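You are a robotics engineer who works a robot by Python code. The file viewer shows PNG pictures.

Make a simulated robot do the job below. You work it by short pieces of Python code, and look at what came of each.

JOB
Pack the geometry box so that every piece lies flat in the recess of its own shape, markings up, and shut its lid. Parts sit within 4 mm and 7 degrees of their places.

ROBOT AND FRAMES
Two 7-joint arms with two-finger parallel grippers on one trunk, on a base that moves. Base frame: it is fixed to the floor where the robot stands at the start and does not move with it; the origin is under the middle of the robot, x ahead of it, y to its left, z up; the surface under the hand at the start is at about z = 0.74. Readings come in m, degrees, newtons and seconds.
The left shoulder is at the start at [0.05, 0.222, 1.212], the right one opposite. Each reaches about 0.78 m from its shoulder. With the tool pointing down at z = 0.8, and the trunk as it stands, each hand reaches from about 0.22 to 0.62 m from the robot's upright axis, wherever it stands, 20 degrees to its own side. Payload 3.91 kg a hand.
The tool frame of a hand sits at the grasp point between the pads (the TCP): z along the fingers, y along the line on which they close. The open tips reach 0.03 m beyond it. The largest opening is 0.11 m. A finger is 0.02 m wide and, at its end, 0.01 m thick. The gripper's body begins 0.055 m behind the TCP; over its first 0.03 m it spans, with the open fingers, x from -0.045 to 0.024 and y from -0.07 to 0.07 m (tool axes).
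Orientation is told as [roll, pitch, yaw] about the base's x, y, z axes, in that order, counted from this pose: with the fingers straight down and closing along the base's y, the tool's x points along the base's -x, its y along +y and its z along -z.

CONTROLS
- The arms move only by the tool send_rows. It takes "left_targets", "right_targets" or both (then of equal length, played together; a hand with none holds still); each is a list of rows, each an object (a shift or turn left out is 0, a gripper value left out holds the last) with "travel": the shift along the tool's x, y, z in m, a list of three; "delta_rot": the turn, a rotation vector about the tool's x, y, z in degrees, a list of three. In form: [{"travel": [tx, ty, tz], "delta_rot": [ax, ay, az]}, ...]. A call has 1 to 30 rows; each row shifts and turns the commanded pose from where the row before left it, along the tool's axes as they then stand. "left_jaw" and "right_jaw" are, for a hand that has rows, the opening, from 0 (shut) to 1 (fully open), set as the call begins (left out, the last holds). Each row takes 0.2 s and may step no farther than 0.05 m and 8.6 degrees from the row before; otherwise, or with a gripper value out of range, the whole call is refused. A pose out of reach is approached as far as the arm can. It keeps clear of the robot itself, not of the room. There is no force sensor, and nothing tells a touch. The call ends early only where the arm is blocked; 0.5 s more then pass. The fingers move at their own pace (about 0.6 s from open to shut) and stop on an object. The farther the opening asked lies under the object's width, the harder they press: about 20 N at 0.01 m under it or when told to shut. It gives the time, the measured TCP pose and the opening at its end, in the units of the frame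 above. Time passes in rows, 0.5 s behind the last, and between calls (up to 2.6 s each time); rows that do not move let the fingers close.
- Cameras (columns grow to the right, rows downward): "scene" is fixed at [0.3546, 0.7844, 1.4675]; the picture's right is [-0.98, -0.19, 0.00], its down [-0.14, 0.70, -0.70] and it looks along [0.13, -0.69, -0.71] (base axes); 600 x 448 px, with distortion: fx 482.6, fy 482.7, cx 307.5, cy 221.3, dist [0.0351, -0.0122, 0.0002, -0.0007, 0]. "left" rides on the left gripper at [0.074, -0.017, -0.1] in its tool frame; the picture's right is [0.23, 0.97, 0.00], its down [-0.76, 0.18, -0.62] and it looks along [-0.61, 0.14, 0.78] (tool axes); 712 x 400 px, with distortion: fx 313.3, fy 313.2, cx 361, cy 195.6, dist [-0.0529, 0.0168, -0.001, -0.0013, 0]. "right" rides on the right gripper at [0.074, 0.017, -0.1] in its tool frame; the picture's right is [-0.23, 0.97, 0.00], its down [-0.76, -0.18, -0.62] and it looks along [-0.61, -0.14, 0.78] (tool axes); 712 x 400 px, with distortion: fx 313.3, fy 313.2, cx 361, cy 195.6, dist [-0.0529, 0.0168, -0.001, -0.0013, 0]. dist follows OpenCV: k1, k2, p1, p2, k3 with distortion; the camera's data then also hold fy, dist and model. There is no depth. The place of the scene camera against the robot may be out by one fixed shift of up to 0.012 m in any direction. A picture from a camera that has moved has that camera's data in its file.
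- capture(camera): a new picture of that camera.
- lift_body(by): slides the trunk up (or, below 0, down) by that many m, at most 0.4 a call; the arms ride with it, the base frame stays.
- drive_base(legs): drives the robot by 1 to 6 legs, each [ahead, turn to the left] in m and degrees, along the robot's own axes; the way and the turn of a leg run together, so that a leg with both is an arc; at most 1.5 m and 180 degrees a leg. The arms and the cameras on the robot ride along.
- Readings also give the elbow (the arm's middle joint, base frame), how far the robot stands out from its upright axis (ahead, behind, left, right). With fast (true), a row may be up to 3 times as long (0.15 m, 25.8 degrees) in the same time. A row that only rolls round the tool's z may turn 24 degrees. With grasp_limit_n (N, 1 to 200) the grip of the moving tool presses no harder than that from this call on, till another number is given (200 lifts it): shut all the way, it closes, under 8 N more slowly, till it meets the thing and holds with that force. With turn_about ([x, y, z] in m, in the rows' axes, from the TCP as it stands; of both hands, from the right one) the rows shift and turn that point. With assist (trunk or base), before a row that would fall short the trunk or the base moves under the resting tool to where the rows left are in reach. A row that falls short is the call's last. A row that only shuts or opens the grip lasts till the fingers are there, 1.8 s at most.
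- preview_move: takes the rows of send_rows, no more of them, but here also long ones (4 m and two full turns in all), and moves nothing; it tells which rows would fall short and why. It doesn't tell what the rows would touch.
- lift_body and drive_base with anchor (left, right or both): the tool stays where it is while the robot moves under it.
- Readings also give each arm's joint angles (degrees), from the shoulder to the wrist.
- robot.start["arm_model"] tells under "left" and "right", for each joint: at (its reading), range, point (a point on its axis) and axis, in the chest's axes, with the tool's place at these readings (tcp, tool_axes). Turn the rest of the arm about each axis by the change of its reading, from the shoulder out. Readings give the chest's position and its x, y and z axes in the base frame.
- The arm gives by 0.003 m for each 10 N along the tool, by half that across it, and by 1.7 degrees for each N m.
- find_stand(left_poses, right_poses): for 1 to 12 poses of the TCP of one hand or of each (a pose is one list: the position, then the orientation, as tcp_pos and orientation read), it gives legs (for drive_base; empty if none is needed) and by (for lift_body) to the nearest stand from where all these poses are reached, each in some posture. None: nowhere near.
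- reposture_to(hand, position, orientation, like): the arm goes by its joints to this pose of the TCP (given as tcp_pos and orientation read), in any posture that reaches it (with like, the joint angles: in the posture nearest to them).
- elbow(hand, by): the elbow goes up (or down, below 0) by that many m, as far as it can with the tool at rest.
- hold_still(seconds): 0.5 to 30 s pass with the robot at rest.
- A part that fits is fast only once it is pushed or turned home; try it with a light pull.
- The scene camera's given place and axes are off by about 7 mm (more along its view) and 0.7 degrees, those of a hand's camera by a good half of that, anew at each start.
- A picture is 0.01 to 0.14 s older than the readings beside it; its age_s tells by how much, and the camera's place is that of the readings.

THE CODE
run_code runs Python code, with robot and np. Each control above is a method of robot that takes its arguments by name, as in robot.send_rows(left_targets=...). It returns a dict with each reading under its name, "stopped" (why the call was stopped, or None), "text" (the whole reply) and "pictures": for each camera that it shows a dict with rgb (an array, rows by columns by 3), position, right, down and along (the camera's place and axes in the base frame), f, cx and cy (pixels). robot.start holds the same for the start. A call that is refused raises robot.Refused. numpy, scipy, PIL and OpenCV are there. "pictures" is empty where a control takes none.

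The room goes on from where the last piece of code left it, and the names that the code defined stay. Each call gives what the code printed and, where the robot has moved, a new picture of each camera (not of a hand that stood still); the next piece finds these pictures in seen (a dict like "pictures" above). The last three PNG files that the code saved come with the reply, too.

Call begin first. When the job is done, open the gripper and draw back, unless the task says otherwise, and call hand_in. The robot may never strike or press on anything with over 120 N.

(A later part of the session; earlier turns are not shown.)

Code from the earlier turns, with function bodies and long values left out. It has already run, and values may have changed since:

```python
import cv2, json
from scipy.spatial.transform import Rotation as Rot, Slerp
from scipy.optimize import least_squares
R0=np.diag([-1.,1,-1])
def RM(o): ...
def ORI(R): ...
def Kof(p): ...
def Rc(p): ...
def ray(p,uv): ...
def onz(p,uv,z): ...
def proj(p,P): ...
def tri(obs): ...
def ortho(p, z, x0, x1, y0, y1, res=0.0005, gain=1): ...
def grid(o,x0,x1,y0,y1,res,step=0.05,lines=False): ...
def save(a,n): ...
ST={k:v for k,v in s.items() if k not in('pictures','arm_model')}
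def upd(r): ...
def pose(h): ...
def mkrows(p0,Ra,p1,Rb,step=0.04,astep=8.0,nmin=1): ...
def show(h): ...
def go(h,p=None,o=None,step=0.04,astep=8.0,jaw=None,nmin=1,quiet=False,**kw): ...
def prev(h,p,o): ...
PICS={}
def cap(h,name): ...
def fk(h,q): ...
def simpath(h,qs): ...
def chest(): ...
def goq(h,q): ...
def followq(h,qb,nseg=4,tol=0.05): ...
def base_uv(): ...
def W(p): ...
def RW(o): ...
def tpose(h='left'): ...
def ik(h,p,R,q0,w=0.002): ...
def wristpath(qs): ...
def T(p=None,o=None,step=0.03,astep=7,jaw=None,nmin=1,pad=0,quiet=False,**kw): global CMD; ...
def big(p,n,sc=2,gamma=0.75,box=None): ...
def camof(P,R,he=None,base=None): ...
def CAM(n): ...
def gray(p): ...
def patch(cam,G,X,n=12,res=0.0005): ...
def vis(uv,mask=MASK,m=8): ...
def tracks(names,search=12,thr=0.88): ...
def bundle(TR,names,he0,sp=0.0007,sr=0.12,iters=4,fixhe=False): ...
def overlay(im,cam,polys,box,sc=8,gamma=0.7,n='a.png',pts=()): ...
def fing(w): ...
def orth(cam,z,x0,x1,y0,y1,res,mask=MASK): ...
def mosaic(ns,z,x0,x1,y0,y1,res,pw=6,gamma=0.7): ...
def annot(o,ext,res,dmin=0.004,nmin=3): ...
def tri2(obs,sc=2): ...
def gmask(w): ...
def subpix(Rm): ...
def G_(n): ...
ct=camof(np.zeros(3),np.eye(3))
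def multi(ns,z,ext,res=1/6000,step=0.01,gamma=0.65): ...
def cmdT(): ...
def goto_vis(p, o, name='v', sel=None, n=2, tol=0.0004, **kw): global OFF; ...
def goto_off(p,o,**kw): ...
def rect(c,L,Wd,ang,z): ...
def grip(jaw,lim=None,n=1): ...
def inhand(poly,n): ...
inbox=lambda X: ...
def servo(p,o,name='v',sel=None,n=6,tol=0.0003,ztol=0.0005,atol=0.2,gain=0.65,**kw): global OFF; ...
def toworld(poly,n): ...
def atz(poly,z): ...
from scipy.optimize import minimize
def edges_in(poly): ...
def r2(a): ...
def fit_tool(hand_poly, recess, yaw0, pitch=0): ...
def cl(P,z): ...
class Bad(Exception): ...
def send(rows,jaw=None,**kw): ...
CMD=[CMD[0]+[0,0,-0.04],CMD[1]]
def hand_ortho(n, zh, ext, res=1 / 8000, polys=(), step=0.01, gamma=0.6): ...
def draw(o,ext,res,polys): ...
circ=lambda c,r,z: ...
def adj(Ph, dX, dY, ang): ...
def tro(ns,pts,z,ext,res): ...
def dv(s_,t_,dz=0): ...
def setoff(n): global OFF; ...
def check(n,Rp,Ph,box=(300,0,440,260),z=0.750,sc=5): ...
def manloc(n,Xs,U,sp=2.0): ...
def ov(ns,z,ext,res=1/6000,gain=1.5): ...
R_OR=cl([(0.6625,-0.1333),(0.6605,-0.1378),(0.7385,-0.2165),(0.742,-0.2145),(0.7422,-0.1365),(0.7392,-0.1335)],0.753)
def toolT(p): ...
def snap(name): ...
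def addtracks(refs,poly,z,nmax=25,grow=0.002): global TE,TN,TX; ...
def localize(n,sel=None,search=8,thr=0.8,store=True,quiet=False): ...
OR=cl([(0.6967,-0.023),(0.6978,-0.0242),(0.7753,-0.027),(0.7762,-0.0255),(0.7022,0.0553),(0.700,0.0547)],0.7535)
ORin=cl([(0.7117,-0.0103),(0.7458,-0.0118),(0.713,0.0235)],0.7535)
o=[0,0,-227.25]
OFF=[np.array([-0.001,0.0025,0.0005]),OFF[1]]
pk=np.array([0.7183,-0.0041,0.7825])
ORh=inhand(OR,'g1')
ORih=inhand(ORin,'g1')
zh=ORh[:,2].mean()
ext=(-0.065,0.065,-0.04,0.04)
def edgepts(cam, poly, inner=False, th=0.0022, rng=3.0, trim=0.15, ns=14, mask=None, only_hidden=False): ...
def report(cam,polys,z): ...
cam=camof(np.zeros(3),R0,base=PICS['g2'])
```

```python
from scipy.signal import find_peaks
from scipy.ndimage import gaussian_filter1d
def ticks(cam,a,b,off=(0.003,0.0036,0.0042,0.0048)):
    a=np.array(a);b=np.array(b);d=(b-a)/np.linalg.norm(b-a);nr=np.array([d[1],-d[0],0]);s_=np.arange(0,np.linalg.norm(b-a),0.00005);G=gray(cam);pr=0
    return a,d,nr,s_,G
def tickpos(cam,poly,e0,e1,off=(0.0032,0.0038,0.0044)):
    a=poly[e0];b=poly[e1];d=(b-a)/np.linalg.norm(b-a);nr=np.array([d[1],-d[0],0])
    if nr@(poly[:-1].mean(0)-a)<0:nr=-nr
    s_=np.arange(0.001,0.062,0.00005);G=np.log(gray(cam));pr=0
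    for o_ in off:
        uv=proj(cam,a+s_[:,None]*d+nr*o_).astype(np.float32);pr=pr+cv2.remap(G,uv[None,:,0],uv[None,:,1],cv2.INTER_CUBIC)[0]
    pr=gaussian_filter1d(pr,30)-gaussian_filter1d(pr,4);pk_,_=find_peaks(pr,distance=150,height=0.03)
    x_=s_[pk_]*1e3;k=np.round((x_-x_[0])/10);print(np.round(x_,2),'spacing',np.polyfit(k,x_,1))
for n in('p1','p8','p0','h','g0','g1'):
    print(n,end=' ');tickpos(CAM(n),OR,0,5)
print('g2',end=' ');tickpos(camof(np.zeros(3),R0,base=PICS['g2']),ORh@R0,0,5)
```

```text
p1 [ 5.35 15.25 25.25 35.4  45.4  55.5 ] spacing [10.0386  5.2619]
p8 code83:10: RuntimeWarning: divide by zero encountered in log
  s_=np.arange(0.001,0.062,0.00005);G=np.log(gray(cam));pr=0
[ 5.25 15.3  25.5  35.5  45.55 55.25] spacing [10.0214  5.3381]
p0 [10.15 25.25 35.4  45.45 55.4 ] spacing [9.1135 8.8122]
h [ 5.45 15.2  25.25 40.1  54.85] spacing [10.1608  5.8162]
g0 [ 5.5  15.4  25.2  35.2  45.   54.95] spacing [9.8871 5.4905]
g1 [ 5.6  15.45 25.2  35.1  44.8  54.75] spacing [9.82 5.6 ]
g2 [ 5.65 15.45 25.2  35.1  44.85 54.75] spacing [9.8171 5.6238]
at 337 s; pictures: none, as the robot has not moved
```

```python
def offset_poly(poly,offs,inner=False):
    P=np.array(poly)[:-1];N,D=edges_in(P);D=D+np.array(offs)*1e-3*(1 if inner else -1);Q=[]
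    for i in range(len(P)):Q.append(np.linalg.solve(np.array([N[i-1],N[i]]),[D[i-1],D[i]]))
    return cl(Q,P[0,2])
def fit_hand(n,polys,tilt=False,iters=3):
    # polys: [(outline in tool frame, inner?)]; returns the refitted outlines
    cam=camof(np.zeros(3),R0,base=PICS[n]);Ps=[(np.array(P)@R0,i) for P,i in polys];c=Ps[0][0][:-1].mean(0);x=np.zeros(6)
    def tf(P,x):return (P-c)@Rot.from_rotvec(np.radians([x[4],x[5],x[3]])).as_matrix().T+c+x[:3]*1e-3
    for it in range(iters):
        ob=[]
        for P,i in Ps:
            Pc=tf(P,x)
            for k,a,nrm,wall,U in edgepts(cam,Pc,i,mask=gmask(PICS[n]['w'])):
                ww=2.2*((cam['position']-a)@nrm)/(cam['position'][2]-a[2])
                if ww<0.45:ob.append((P[k],P[k+1],ray(cam,U)))
        def f(x):
            r=[]
            for a,b,Dr in ob:
                A,B=tf(np.array([a,b]),x);nn=np.cross(A-cam['position'],B-cam['position']);nn/=np.linalg.norm(nn);r.append(Dr@nn*313/0.3)
            return np.r_[np.concatenate(r),x[4:]/(1.0 if tilt else 0.01)]
        r=least_squares(f,x,loss='soft_l1');x=r.x
    print('hand fit',np.round(x,2),'edges',len(ob),'rms px',np.round(np.sqrt(np.mean(r.fun[:-2]**2))*0.3,2))
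    return [tf(P,x)@R0 for P,i in Ps]
OR2=offset_poly(OR,[-0.2,-0.2,-0.2,0.8,-0.2,-0.25]);ORin2=offset_poly(ORin,[0.15,0.1,0.0],inner=True)
for tl in(True,False):
    ORh2,ORih2=fit_hand('g2',[(inhand(OR2,'g1'),False),(inhand(ORin2,'g1'),True)],tilt=tl)
zh=ORh2[:,2].mean();print(zh);tickpos(camof(np.zeros(3),R0,base=PICS['g2']),ORh2@R0,0,5)
save(hand_ortho('g2',zh,ext,1/7000,polys=[ORh2,ORih2]),'a.png')
print('rim',tri2([('b16',(1006,173)),('b13',(1246,105)),('b1',(966,324)),('b5',(652,64))]),tri2([('b16',(406,27)),('b1',(264,181)),('b4',(297,243))]))
```

```text
hand fit [ 0.78  0.18 -0.99 -0.62 -0.78 -0.06] edges 4 rms px 0.28
hand fit [ 0.73  0.18 -1.07 -0.47 -0.   -0.  ] edges 4 rms px 0.29
0.02994758933682959
[ 5.25 15.15 24.95 34.95 44.85 54.7 ] spacing [9.8957 5.2357]
rim (array([ 0.6478, -0.1274,  0.7547]), np.float64(0.8)) (array([ 0.6471, -0.3618,  0.7562]), np.float64(0.2))
at 337 s; pictures: a.png
```

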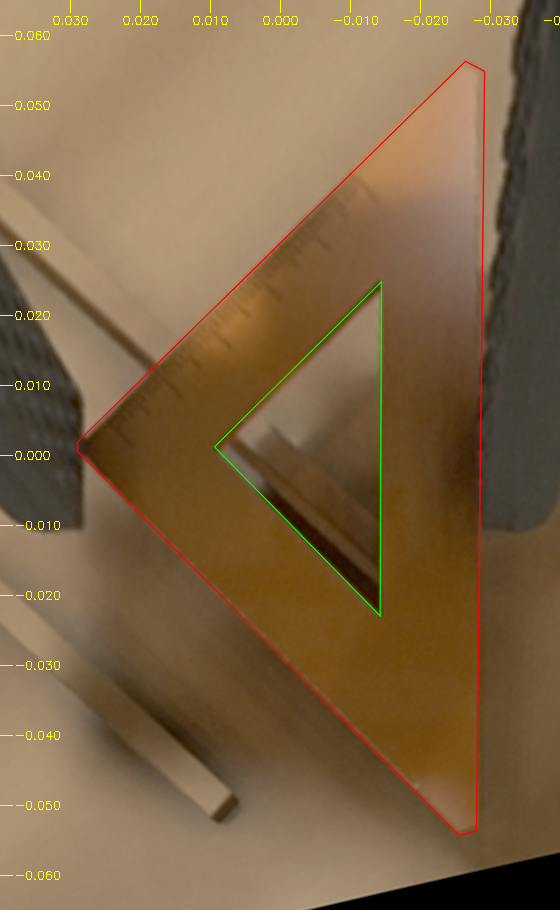

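```python
def rescale(Ph,znew):
    c=camof(np.zeros(3),np.eye(3))['position'];Ph=np.array(Ph);return c+(Ph-c)*((znew-c[2])/(Ph[:,2]-c[2]))[:,None]
ORh3=rescale(offset_poly(ORh@R0,[-0.5,-0.3,-0.8,0.25,-0.8,-0.5])@R0,0.0308);print(ORh3)
def fit_mm(hand_poly,recess,yaw0,use=None):
    N,D=edges_in(recess);h=np.array(hand_poly)
    if use is not None:N,D=N[use],D[use]
    def clr(x):
        Q=(h@RM([0,0,x[2]]).T)[:,:2]+x[:2]*1e-3;return ((Q@N.T-D).min(0))*1e3
    xy,yw=fit_tool(hand_poly,recess,yaw0);x0=np.r_[xy*1e3,yw]
    r=minimize(lambda x:np.log(np.exp(-6*clr(x)).sum()),x0,method='Nelder-Mead',options=dict(xatol=1e-3,fatol=1e-7,maxiter=3000,initial_simplex=x0+np.vstack([np.zeros(3),0.3*np.eye(3)])))
    print('mm',r.x,np.round(clr(r.x),2));return r.x[:2]*1e-3,r.x[2]
xy,yw=fit_mm(ORh3,R_OR,-45,use=[1,3,5])
goto_off([0.69,-0.01,0.84],[0,0,-215],step=0.02)
goto_off([0.68,-0.03,0.84],[0,0,-130],astep=6)
goto_off([0.68,-0.08,0.84],[0,0,-50],astep=6)
OFF=[np.array([-0.002,0.0023,0.0005]),OFF[1]]
goto_off([xy[0],xy[1],0.835],[0,0,yw],step=0.025)
servo([xy[0],xy[1],0.808],[0,0,yw],'h',sel=inbox,n=2,tol=0.0007,ztol=0.001,step=0.015);localize('h',sel=inbox)
overlay(PICS['h']['rgb'],CAM('h'),[R_OR,toworld(ORh3,'h')],(270,0,450,250),sc=5,gamma=0.55);
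```

```text
[[-0.0019  0.0292  0.0308]
 [-0.0004  0.0292  0.0308]
 [ 0.0541 -0.0259  0.0308]
 [ 0.0534 -0.0282  0.0308]
 [-0.0558 -0.0285  0.0308]
 [-0.057  -0.026   0.0308]
 [-0.0019  0.0292  0.0308]]
fit [ 718.9987 -155.5055  -45.1028] clear [0.66 0.77 0.78 1.15 0.65 1.7 ]
mm [ 718.9742 -154.9808  -45.1028] [1.12 1.18 1.18]
T [ 0.6901 -0.0108  0.8407] [  0.3  -0.2 144.9] err [-0.8  1.4  1.1] [-0.12 -0.04 -0.22] w 0.0564 j [92, 99, -108, 120, 81, -76, -141]
T [ 0.6802 -0.0312  0.841 ] [  -0.2    0.2 -130.2] err [-0.7  1.1  1.4] [ 0.29 -0.35 -0.32] w 0.0564 j [89, 96, -104, 122, 81, -77, -51]
T [ 0.6805 -0.0809  0.8395] [ -0.1   0.3 -50.1] err [-0.4  1.4 -0.1] [ 0.18 -0.11 -0.22] w 0.0564 j [84, 86, -99, 118, 82, -77, 35]
T [ 0.7213 -0.1553  0.8358] [  0.1   0.3 -45.3] err [0.3 2.  1.3] [ 0.29 -0.24 -0.32] w 0.0564 j [84, 70, -99, 100, 85, -76, 38]
   miss mm [-0.12  0.09  0.64] deg [ 0.3   0.15 -0.19] w 0.0564
loc h n 43 med 0.40 tcp [ 0.7189 -0.1549  0.8086] vs cmd mm [-0.1  0.1  0.6] rot [0.02 0.   0.01] ori [  0.1   0.3 -45.3]
at 347 s; pictures: scene, left, a.png
```

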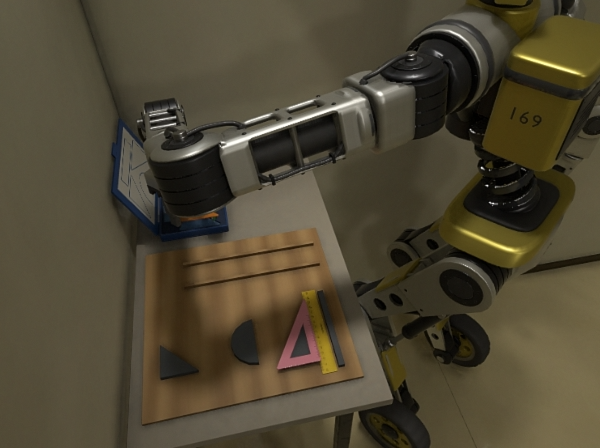

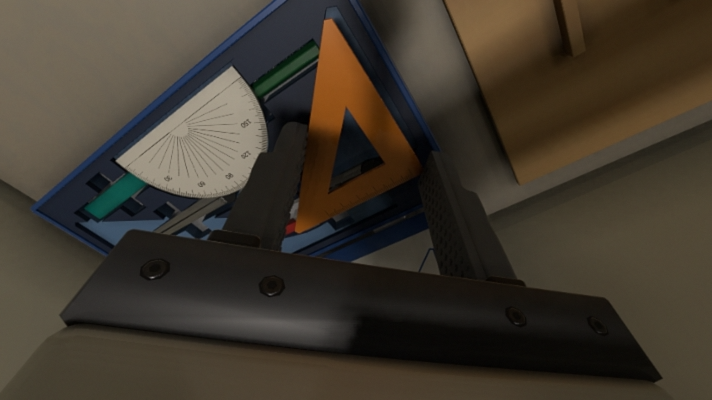

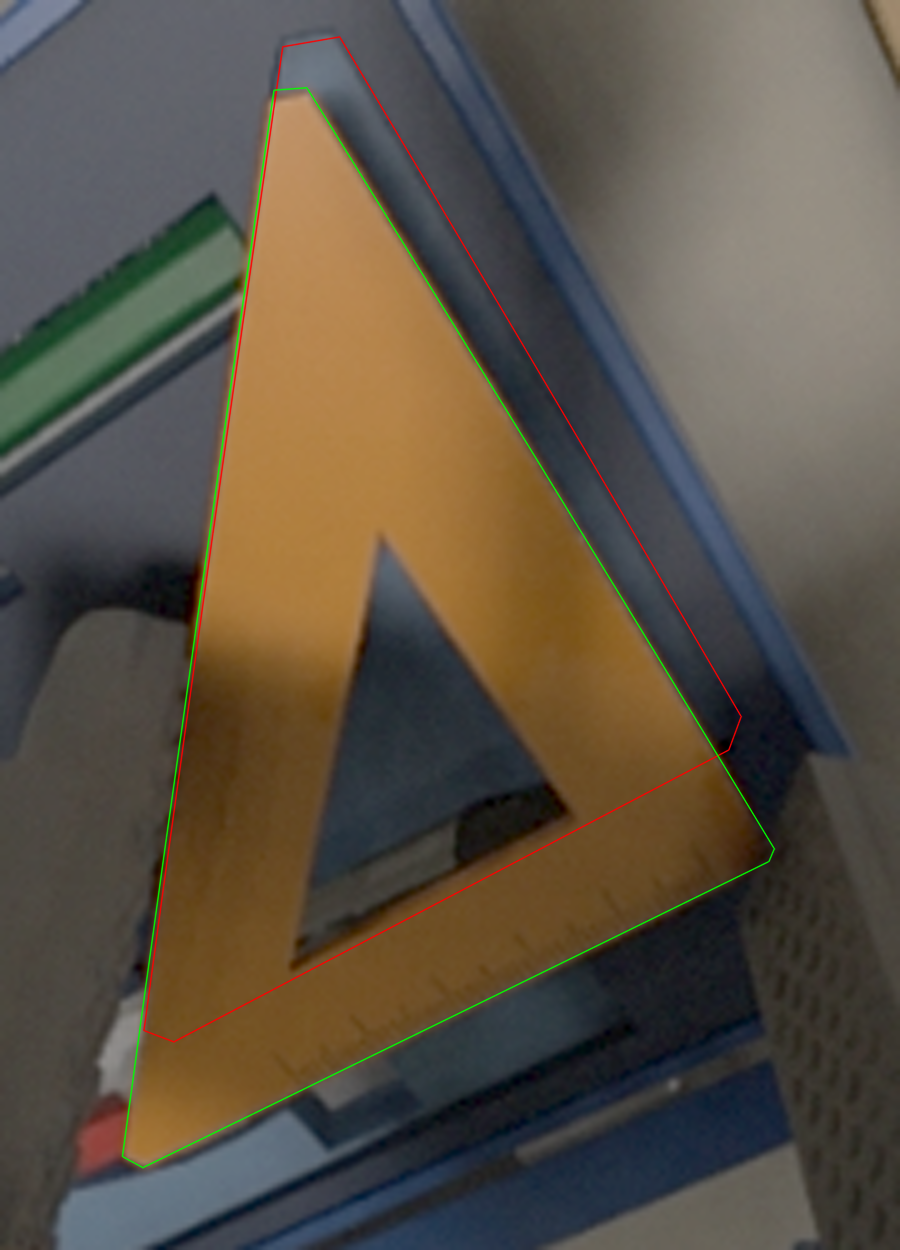

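```python
def servo_clear(tg,o,Rp,Ph,use,need,n=14,zt=0.0008,gain=0.5):
    global OFF
    tg=np.array(tg,float);Rg=RM(o);N,D=edges_in(Rp);N,D=N[use],D[use]
    T(tg-OFF[0],OFF[1].T@Rg,pad=2,quiet=True,step=0.008)
    for i in range(n):
        snap('r0');L=localize('r0',sel=inbox,quiet=True);setoff('r0');c=cmdT()
        e=L[0]-tg;er=Rot.from_matrix(L[1]@Rg.T).as_rotvec();cc=(toworld(Ph,'r0')[:,:2]@N.T-D).min(0)*1e3
        print('   miss mm',np.round(e*1000,2),'deg',np.round(np.degrees(er),2),'clear',np.round(cc,2),'w',ST['left_grip_width'])
        if cc.min()>need and abs(e[2])<zt:return True
        T(c[0]-gain*e,Rot.from_rotvec(-gain*er).as_matrix()@c[1],pad=2,quiet=True)
    return False
tg=[xy[0],xy[1],0.7907]
ok=servo_clear(tg,[0,0,yw],R_OR,ORh3,[1,3,5],0.85);print(ok)
check('r0',R_OR,ORh3,box=(280,0,440,250),z=0.753)
```

```text
miss mm [ 0.48 -0.18  0.38] deg [-0.24  0.1  -0.17] clear [1.04 0.69 1.55] w 0.0564
   miss mm [ 0.05 -0.6   0.45] deg [-0.25  0.12 -0.26] clear [0.34 1.1  2.01] w 0.0564
   miss mm [ 0.05 -0.73  0.46] deg [0.3  0.13 0.22] clear [0.5  1.   1.66] w 0.0564
   miss mm [-1.12 -0.57  0.33] deg [0.23 0.07 0.24] clear [-0.23  2.13  1.54] w 0.0564
   miss mm [-0.15  0.58  0.21] deg [-0.39 -0.3   0.24] clear [1.16 0.96 0.73] w 0.0564
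   miss mm [-0.13  0.08 -0.52] deg [-0.3   0.04 -0.19] clear [0.77 1.27 1.33] w 0.0564
   miss mm [-0.08 -0.24 -0.37] deg [ 0.26  0.05 -0.2 ] clear [0.78 1.21 1.35] w 0.0564
   miss mm [-0.15 -0.31 -0.3 ] deg [ 0.26  0.05 -0.19] clear [0.69 1.29 1.42] w 0.0564
   miss mm [ 0.68 -0.04 -0.23] deg [-0.24  0.06  0.32] clear [1.17 0.23 1.23] w 0.0564
   miss mm [ 0.1  -0.    0.49] deg [-0.24  0.12  0.29] clear [0.78 0.88 1.21] w 0.0564
   miss mm [0.08 0.92 0.56] deg [ 0.23 -0.08 -0.17] clear [1.78 1.   0.2 ] w 0.0564
   miss mm [ 0.18 -0.34 -0.47] deg [ 0.24  0.06 -0.25] clear [0.83 0.95 1.48] w 0.0564
   miss mm [-0.07  0.58 -0.43] deg [-0.1  -0.2   0.12] clear [1.41 1.05 0.61] w 0.0564
   miss mm [-0.03  0.38  0.53] deg [-0.1  -0.19  0.11] clear [1.3  1.03 0.81] w 0.0564
False
clear [0.37 1.3  1.48 1.03 0.02 0.81]
at 358 s; pictures: scene, left, a.png
```

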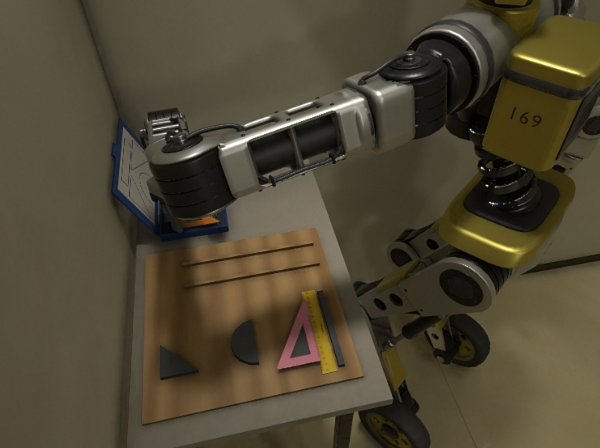

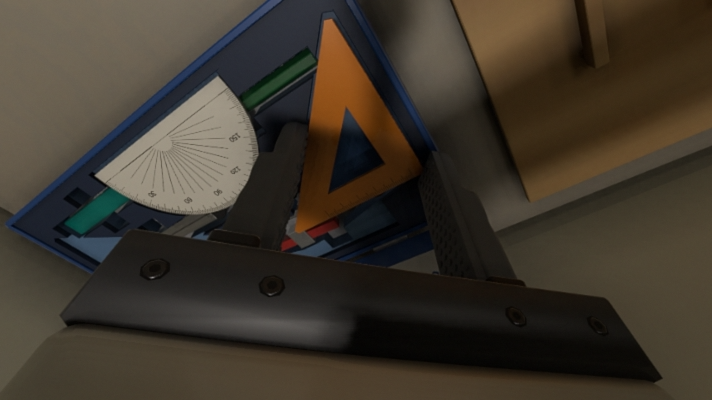

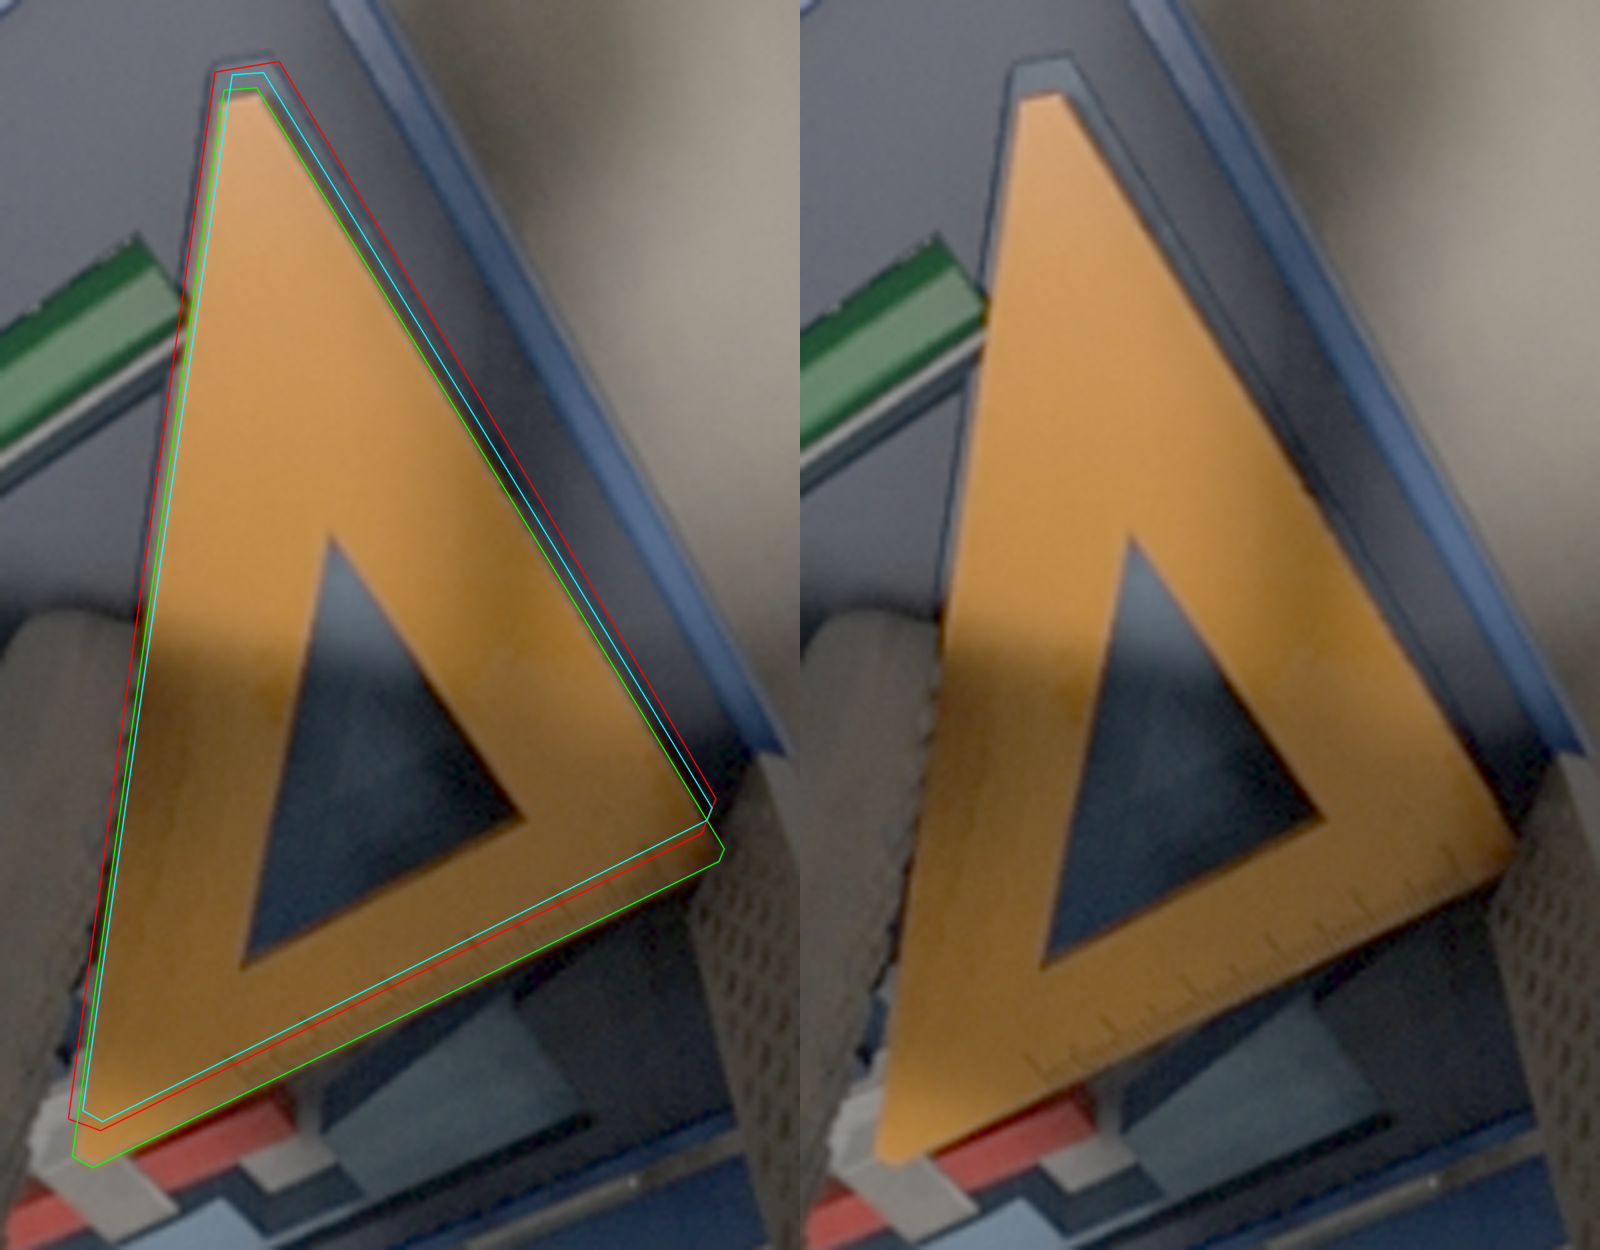

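```python
tg=[xy[0]-0.0001,xy[1],0.7907]
ok=servo_clear(tg,[0,0,yw],R_OR,ORh3,[1,3,5],0.75,gain=0.35);print(ok)
if ok:
    grip(0.0615/0.11,None,3)
    snap('r1')
    goto_off([tg[0],tg[1],0.812],[0,0,yw],step=0.01)
    goto_off([0.725,-0.16,0.83],[0,0,-45],jaw=1.0,pad=2);snap('r2');localize('r2',sel=inbox)
    a=overlay(PICS['r1']['rgb'],ct,[],(280,0,440,250),sc=5,gamma=0.55,n=None);b=overlay(PICS['r2']['rgb'],CAM('r2'),[R_OR],(280,0,440,250),sc=5,gamma=0.55,n=None)
    save(np.hstack([a,b]),'a.png')
```

```text
miss mm [0.41 0.34 0.41] deg [-0.1  -0.15  0.11] clear [1.5  0.71 0.86] w 0.0564
   miss mm [ 0.4   0.52 -0.3 ] deg [0.03 0.28 0.12] clear [1.49 0.94 0.6 ] w 0.0564
   miss mm [ 0.53  0.62 -0.43] deg [-0.    0.31  0.1 ] clear [1.65 0.85 0.52] w 0.0564
   miss mm [-0.03 -0.38 -0.43] deg [-0.09 -0.16 -0.33] clear [0.47 1.11 1.72] w 0.0564
   miss mm [-1.16 -0.32 -0.56] deg [-0.16 -0.24 -0.34] clear [-0.3   2.19  1.71] w 0.0564
   miss mm [ 0.29 -0.36 -0.38] deg [0.04 0.4  0.12] clear [0.75 1.12 1.47] w 0.0564
True
grip w 0.0615 t 363.4
T [ 0.719  -0.1558  0.8128] [  0.1  -0.1 -45. ] err [-1.7  1.4  1.9] [ 0.02 -0.04 -0.08] w 0.0615 j [80, 69, -98, 99, 83, -73, 39]
T [ 0.726  -0.1608  0.8298] [  0.1  -0.1 -45. ] err [-0.8  1.5  0.9] [ 0.02 -0.04 -0.19] w 0.11 j [81, 69, -96, 98, 84, -76, 38]
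loc r2 n 70 med 0.49 tcp [ 0.7234 -0.1611  0.8312] vs cmd mm [-1.6 -1.1  1.2] rot [-0.04  0.01 -0.02] ori [  0.1  -0.1 -45. ]
at 365 s; pictures: scene, left, a.png
```

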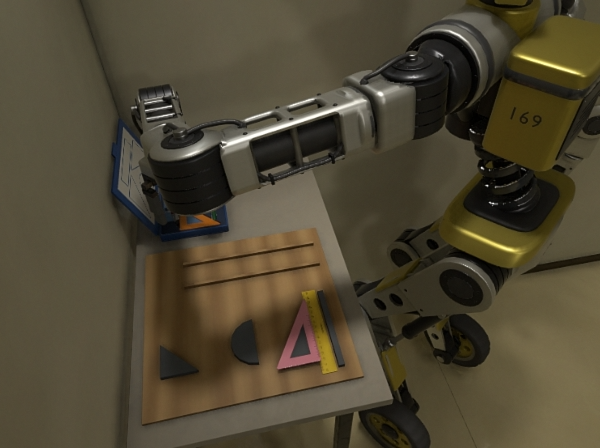

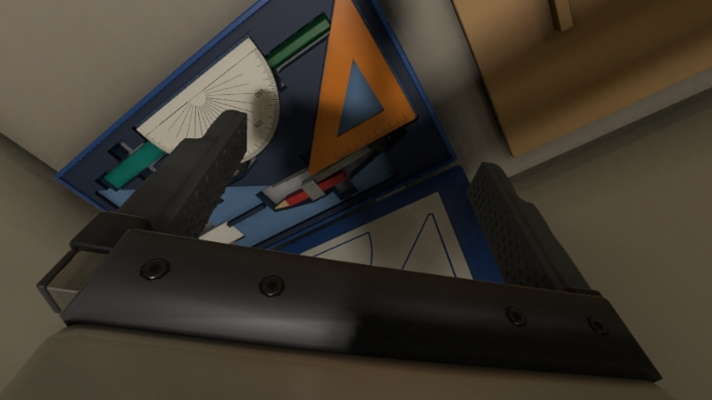

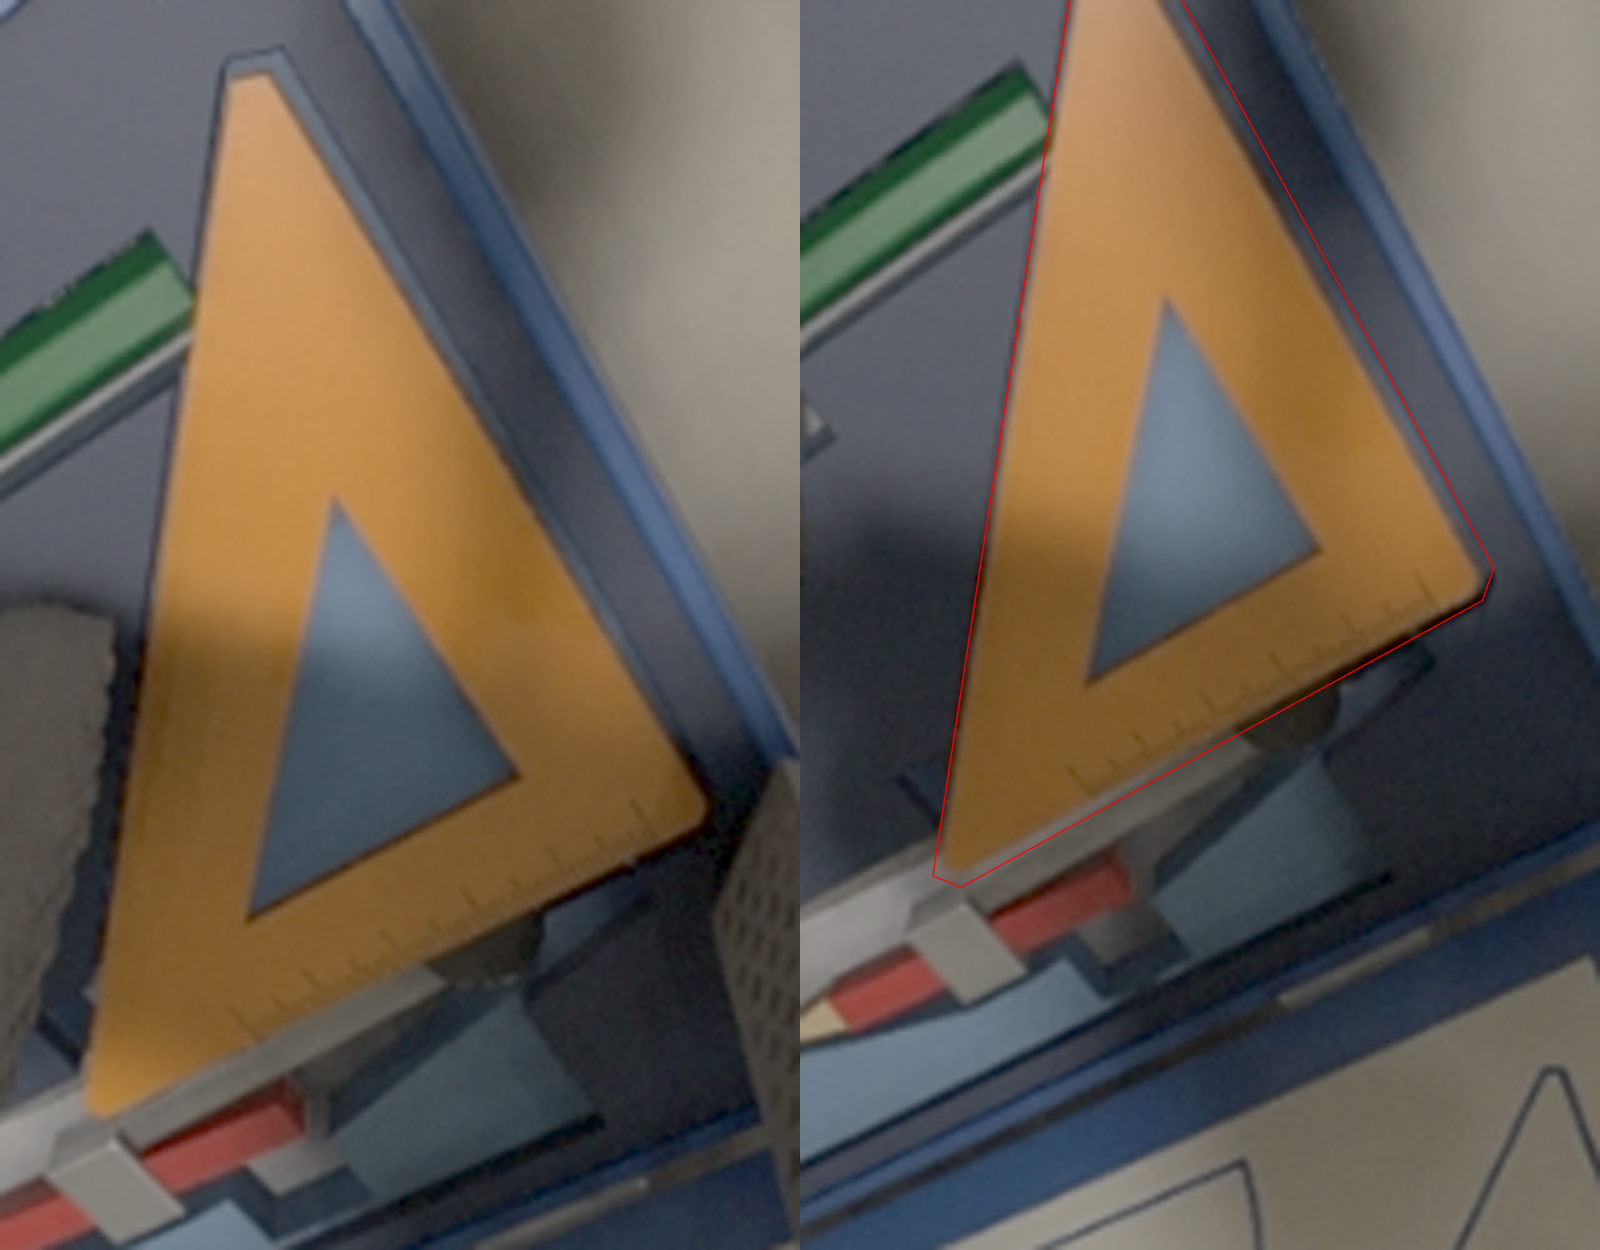

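```python
goto_off([0.67,-0.05,0.84],[0,0,0])
r=upd(robot.lift_body(by=0.045));print(ST['chest position'])
CMD=[CMD[0]+[0,0,0.045],CMD[1]];print(CMD[0]-pose('left')[0])
OFF=[np.array([-0.0005,0.003,0.0005]),OFF[1]]
for i,(p,o) in enumerate([([0.60,0.13,0.84],[0,0,0]),([0.565,0.15,0.82],[0,0,0]),([0.55,0.17,0.82],[0,0,90]),([0.55,0.12,0.82],[0,0,90])]):
    t=prev('left',W(p),RW(o))
    if 'every row' not in t: print(p,t);continue
    goto_off(p,o,pad=2);snap('k%d'%i);localize('k%d'%i)
ext=(0.485,0.615,0.05,0.235)
o=multi(['k0','k1','k2','p5'],0.7537,ext,1/4500);save(np.vstack([np.hstack(o[:2]),np.hstack(o[2:])]),'a.png')
```

```text
T [ 0.6709 -0.0504  0.8394] [-0.3 -0.6 -0.1] err [-1.   1.9  0.5] [-0.28 -0.5  -0.29] w 0.11 j [78, 92, -95, 123, 80, -74, 83]
[0.1805, 0.023, 1.1551]
[ 0.0016 -0.0018 -0.0004]
T [0.6006 0.1298 0.8416] [-0.1 -0.3 -0.4] err [0.1 2.8 2.1] [-0.08 -0.2  -0.59] w 0.11 j [72, 128, -114, 133, 69, -55, 61]
loc k0 n 9 med 0.17 tcp [0.6014 0.1308 0.8401] vs cmd mm [1.4 0.8 0.1] rot [ 0.01 -0.02 -0.02] ori [-0.1 -0.3 -0.4]
T [0.5665 0.1495 0.8227] [-0.1 -0.3 -0.4] err [1.  2.5 3.2] [-0.08 -0.2  -0.59] w 0.11 j [71, 132, -123, 136, 60, -48, 63]
loc k1 n 8 med 0.19 tcp [0.5657 0.1499 0.8216] vs cmd mm [ 0.7 -0.1  1.6] rot [ 0.01 -0.01 -0.  ] ori [-0.1 -0.3 -0.4]
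T [0.5519 0.1698 0.8191] [-0.2 -0.1 89.9] err [ 1.4  2.8 -0.4] [ 0.12 -0.1  -0.29] w 0.11 j [70, 136, -125, 136, 60, -46, 149]
loc k2 n 9 med 0.10 tcp [0.552  0.1699 0.8205] vs cmd mm [ 2.  -0.1  0.5] rot [-0.01 -0.03 -0.03] ori [-0.2 -0.1 89.9]
T [0.5522 0.1197 0.82  ] [-0.3 -0.1 89.8] err [1.7 2.7 0.5] [ 0.12 -0.2  -0.39] w 0.11 j [75, 128, -126, 140, 54, -53, 162]
loc k3 n 9 med 0.12 tcp [0.5513 0.1191 0.8222] vs cmd mm [ 1.3 -0.9  2.2] rot [ 0.01 -0.04 -0.03] ori [-0.3 -0.1 89.8]
at 375 s; pictures: scene, right, left, a.png
```

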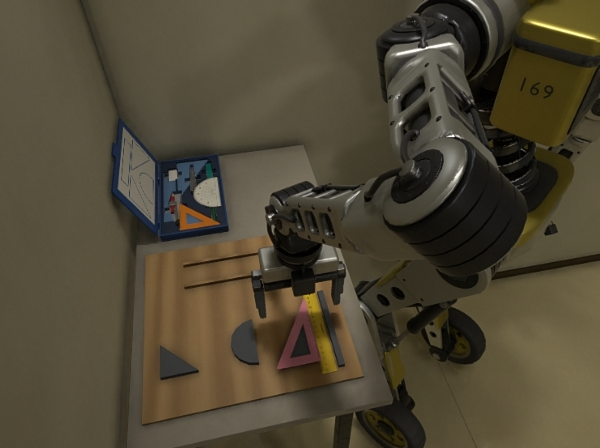

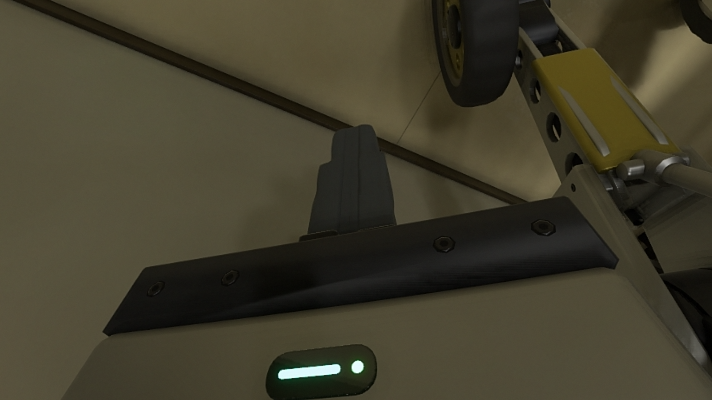

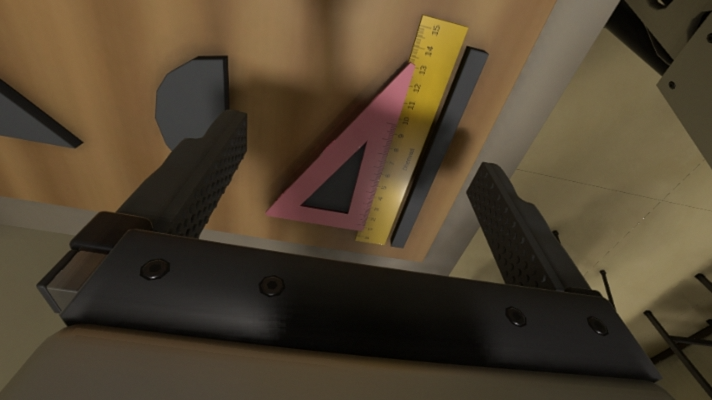

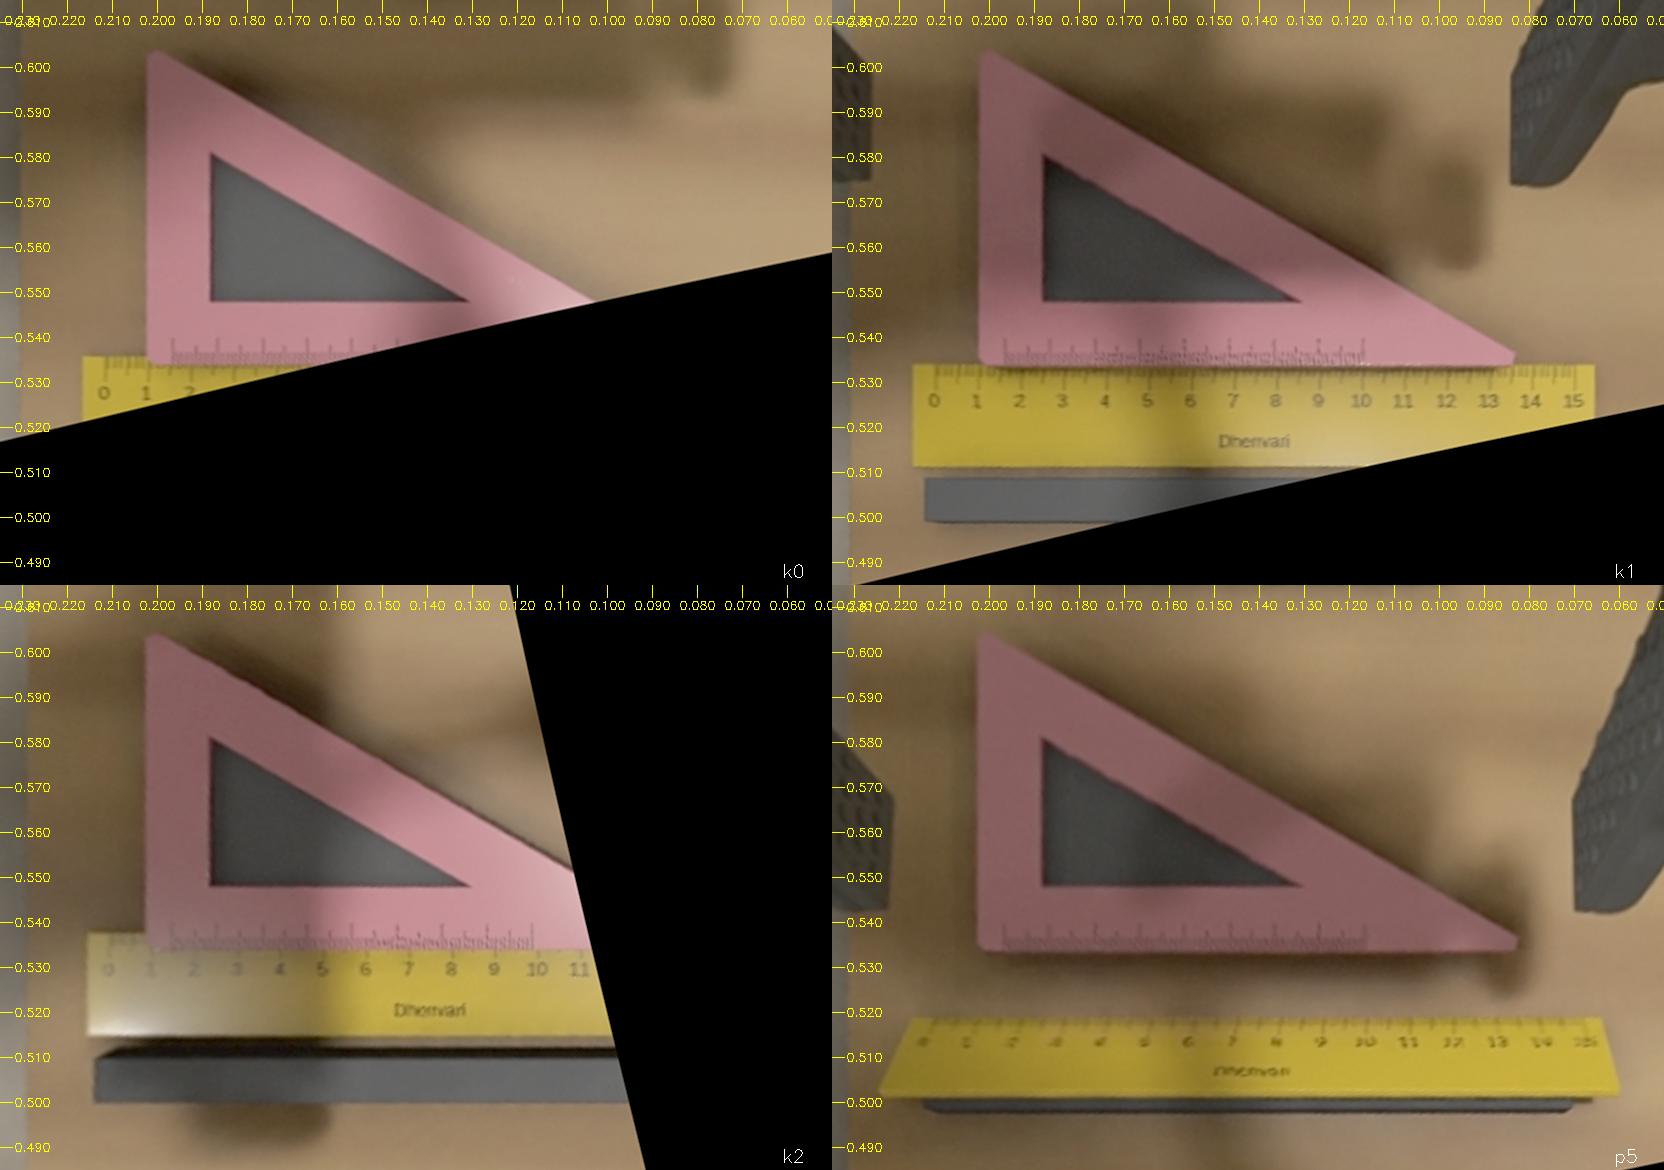

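```python
PK=cl([(0.5339,0.2008),(0.5357,0.2026),(0.6025,0.2026),(0.6043,0.2002),(0.537,0.0828),(0.5339,0.0836)],0.7537)
PKin=cl([(0.5481,0.1883),(0.5812,0.1883),(0.5481,0.1301)],0.7537)
for n in('k1','k2','k3','p5','p6'):
    print(n);report(CAM(n),[(PK,False),(PKin,True)],0.7537)
pk=np.array([0.541,0.166,0.785]);o=[0,0,90]
grip(0.0195/0.11,30,1)
setoff('k3')
print(prev('left',W(pk),RW(o)))
servo(pk+[0,0,0.012],o,'h',n=3,tol=0.0006,ztol=0.001,step=0.012);show('left');localize('h')
overlay(PICS['h']['rgb'],CAM('h'),[PK,PKin],(240,0,440,250),sc=4,gamma=0.6);
```

```text
k1
  out 1      off -0.19 sd 0.06 ang -0.13 n 14  wallw 0.00
  out 3      off -0.27 sd 0.10 ang -0.19 n 14  wallw 0.00
  out 5 wall off 0.11 sd 0.06 ang -0.02 n 14  wallw 0.57
  in 0 wall off -0.12 sd 0.05 ang -0.31 n 14  wallw 0.78
  in 1 wall off 0.40 sd 0.09 ang -0.17 n 14  wallw 0.66
  in 2      off -0.24 sd 0.03 ang -0.03 n 14  wallw 0.00
k2
  out 1      off 0.12 sd 0.05 ang -0.01 n 14  wallw 0.00
  out 3 wall off 0.09 sd 0.11 ang -0.20 n 12  wallw 0.31
  out 5      off -0.01 sd 0.16 ang 0.26 n 12  wallw 0.00
  in 0 wall off -0.30 sd 0.05 ang -0.11 n 14  wallw 1.24
  in 1      off 0.05 sd 0.09 ang -0.33 n 14  wallw 0.00
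  in 2 wall off -0.18 sd 0.03 ang -0.07 n 14  wallw 0.32
k3
  out 1      off 0.15 sd 0.07 ang -0.04 n 14  wallw 0.00
  out 3 wall off 0.40 sd 0.19 ang -0.29 n 13  wallw 0.64
  out 5      off 0.20 sd 0.15 ang 0.14 n 14  wallw 0.00
  in 0 wall off -0.20 sd 0.06 ang 0.36 n 14  wallw 1.91
  in 1      off -0.08 sd 0.07 ang -0.18 n 14  wallw 0.00
  in 2 wall off -0.17 sd 0.04 ang 0.06 n 14  wallw 0.30
p5
  out 1      off 0.17 sd 0.06 ang -0.08 n 14  wallw 0.00
  out 3      off -0.01 sd 0.11 ang -0.17 n 14  wallw 0.00
  out 5 wall off 0.37 sd 0.10 ang -0.05 n 14  wallw 0.77
  in 0 wall off -0.32 sd 0.03 ang -0.01 n 14  wallw 0.82
  in 1 wall off 0.16 sd 0.12 ang -0.26 n 14  wallw 0.76
  in 2      off -0.09 sd 0.05 ang 0.05 n 14  wallw 0.00
p6
  out 1      off 0.01 sd 0.09 ang -0.07 n 14  wallw 0.00
  out 3 wall off 0.16 sd 0.18 ang -0.31 n 14  wallw 0.35
  out 5      off 0.08 sd 0.06 ang 0.07 n 14  wallw 0.00
  in 0 wall off -0.36 sd 0.05 ang 0.22 n 14  wallw 1.30
  in 1      off 0.11 sd 0.09 ang -0.32 n 14  wallw 0.00
  in 2 wall off -0.24 sd 0.05 ang 0.02 n 14  wallw 0.22
grip w 0.0201 t 376.1
every row is in reach
   miss mm [-0.84  1.24 -0.18] deg [-0.01 -0.19 -0.23] w 0.0201
   miss mm [ 0.35  0.63 -0.94] deg [0.09 0.21 0.27] w 0.0201
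few features 2
left [0.4323 0.3653 0.795 ] [0.2, -0.1, 113.6] w 0.0201 j [71.9, 133.0, -131.4, 134.9, 53.9, -44.6, 155.2] elb [0.2789, 0.4848, 1.1997] t 379.0
few features 2
at 379 s; pictures: scene, left, a.png
```

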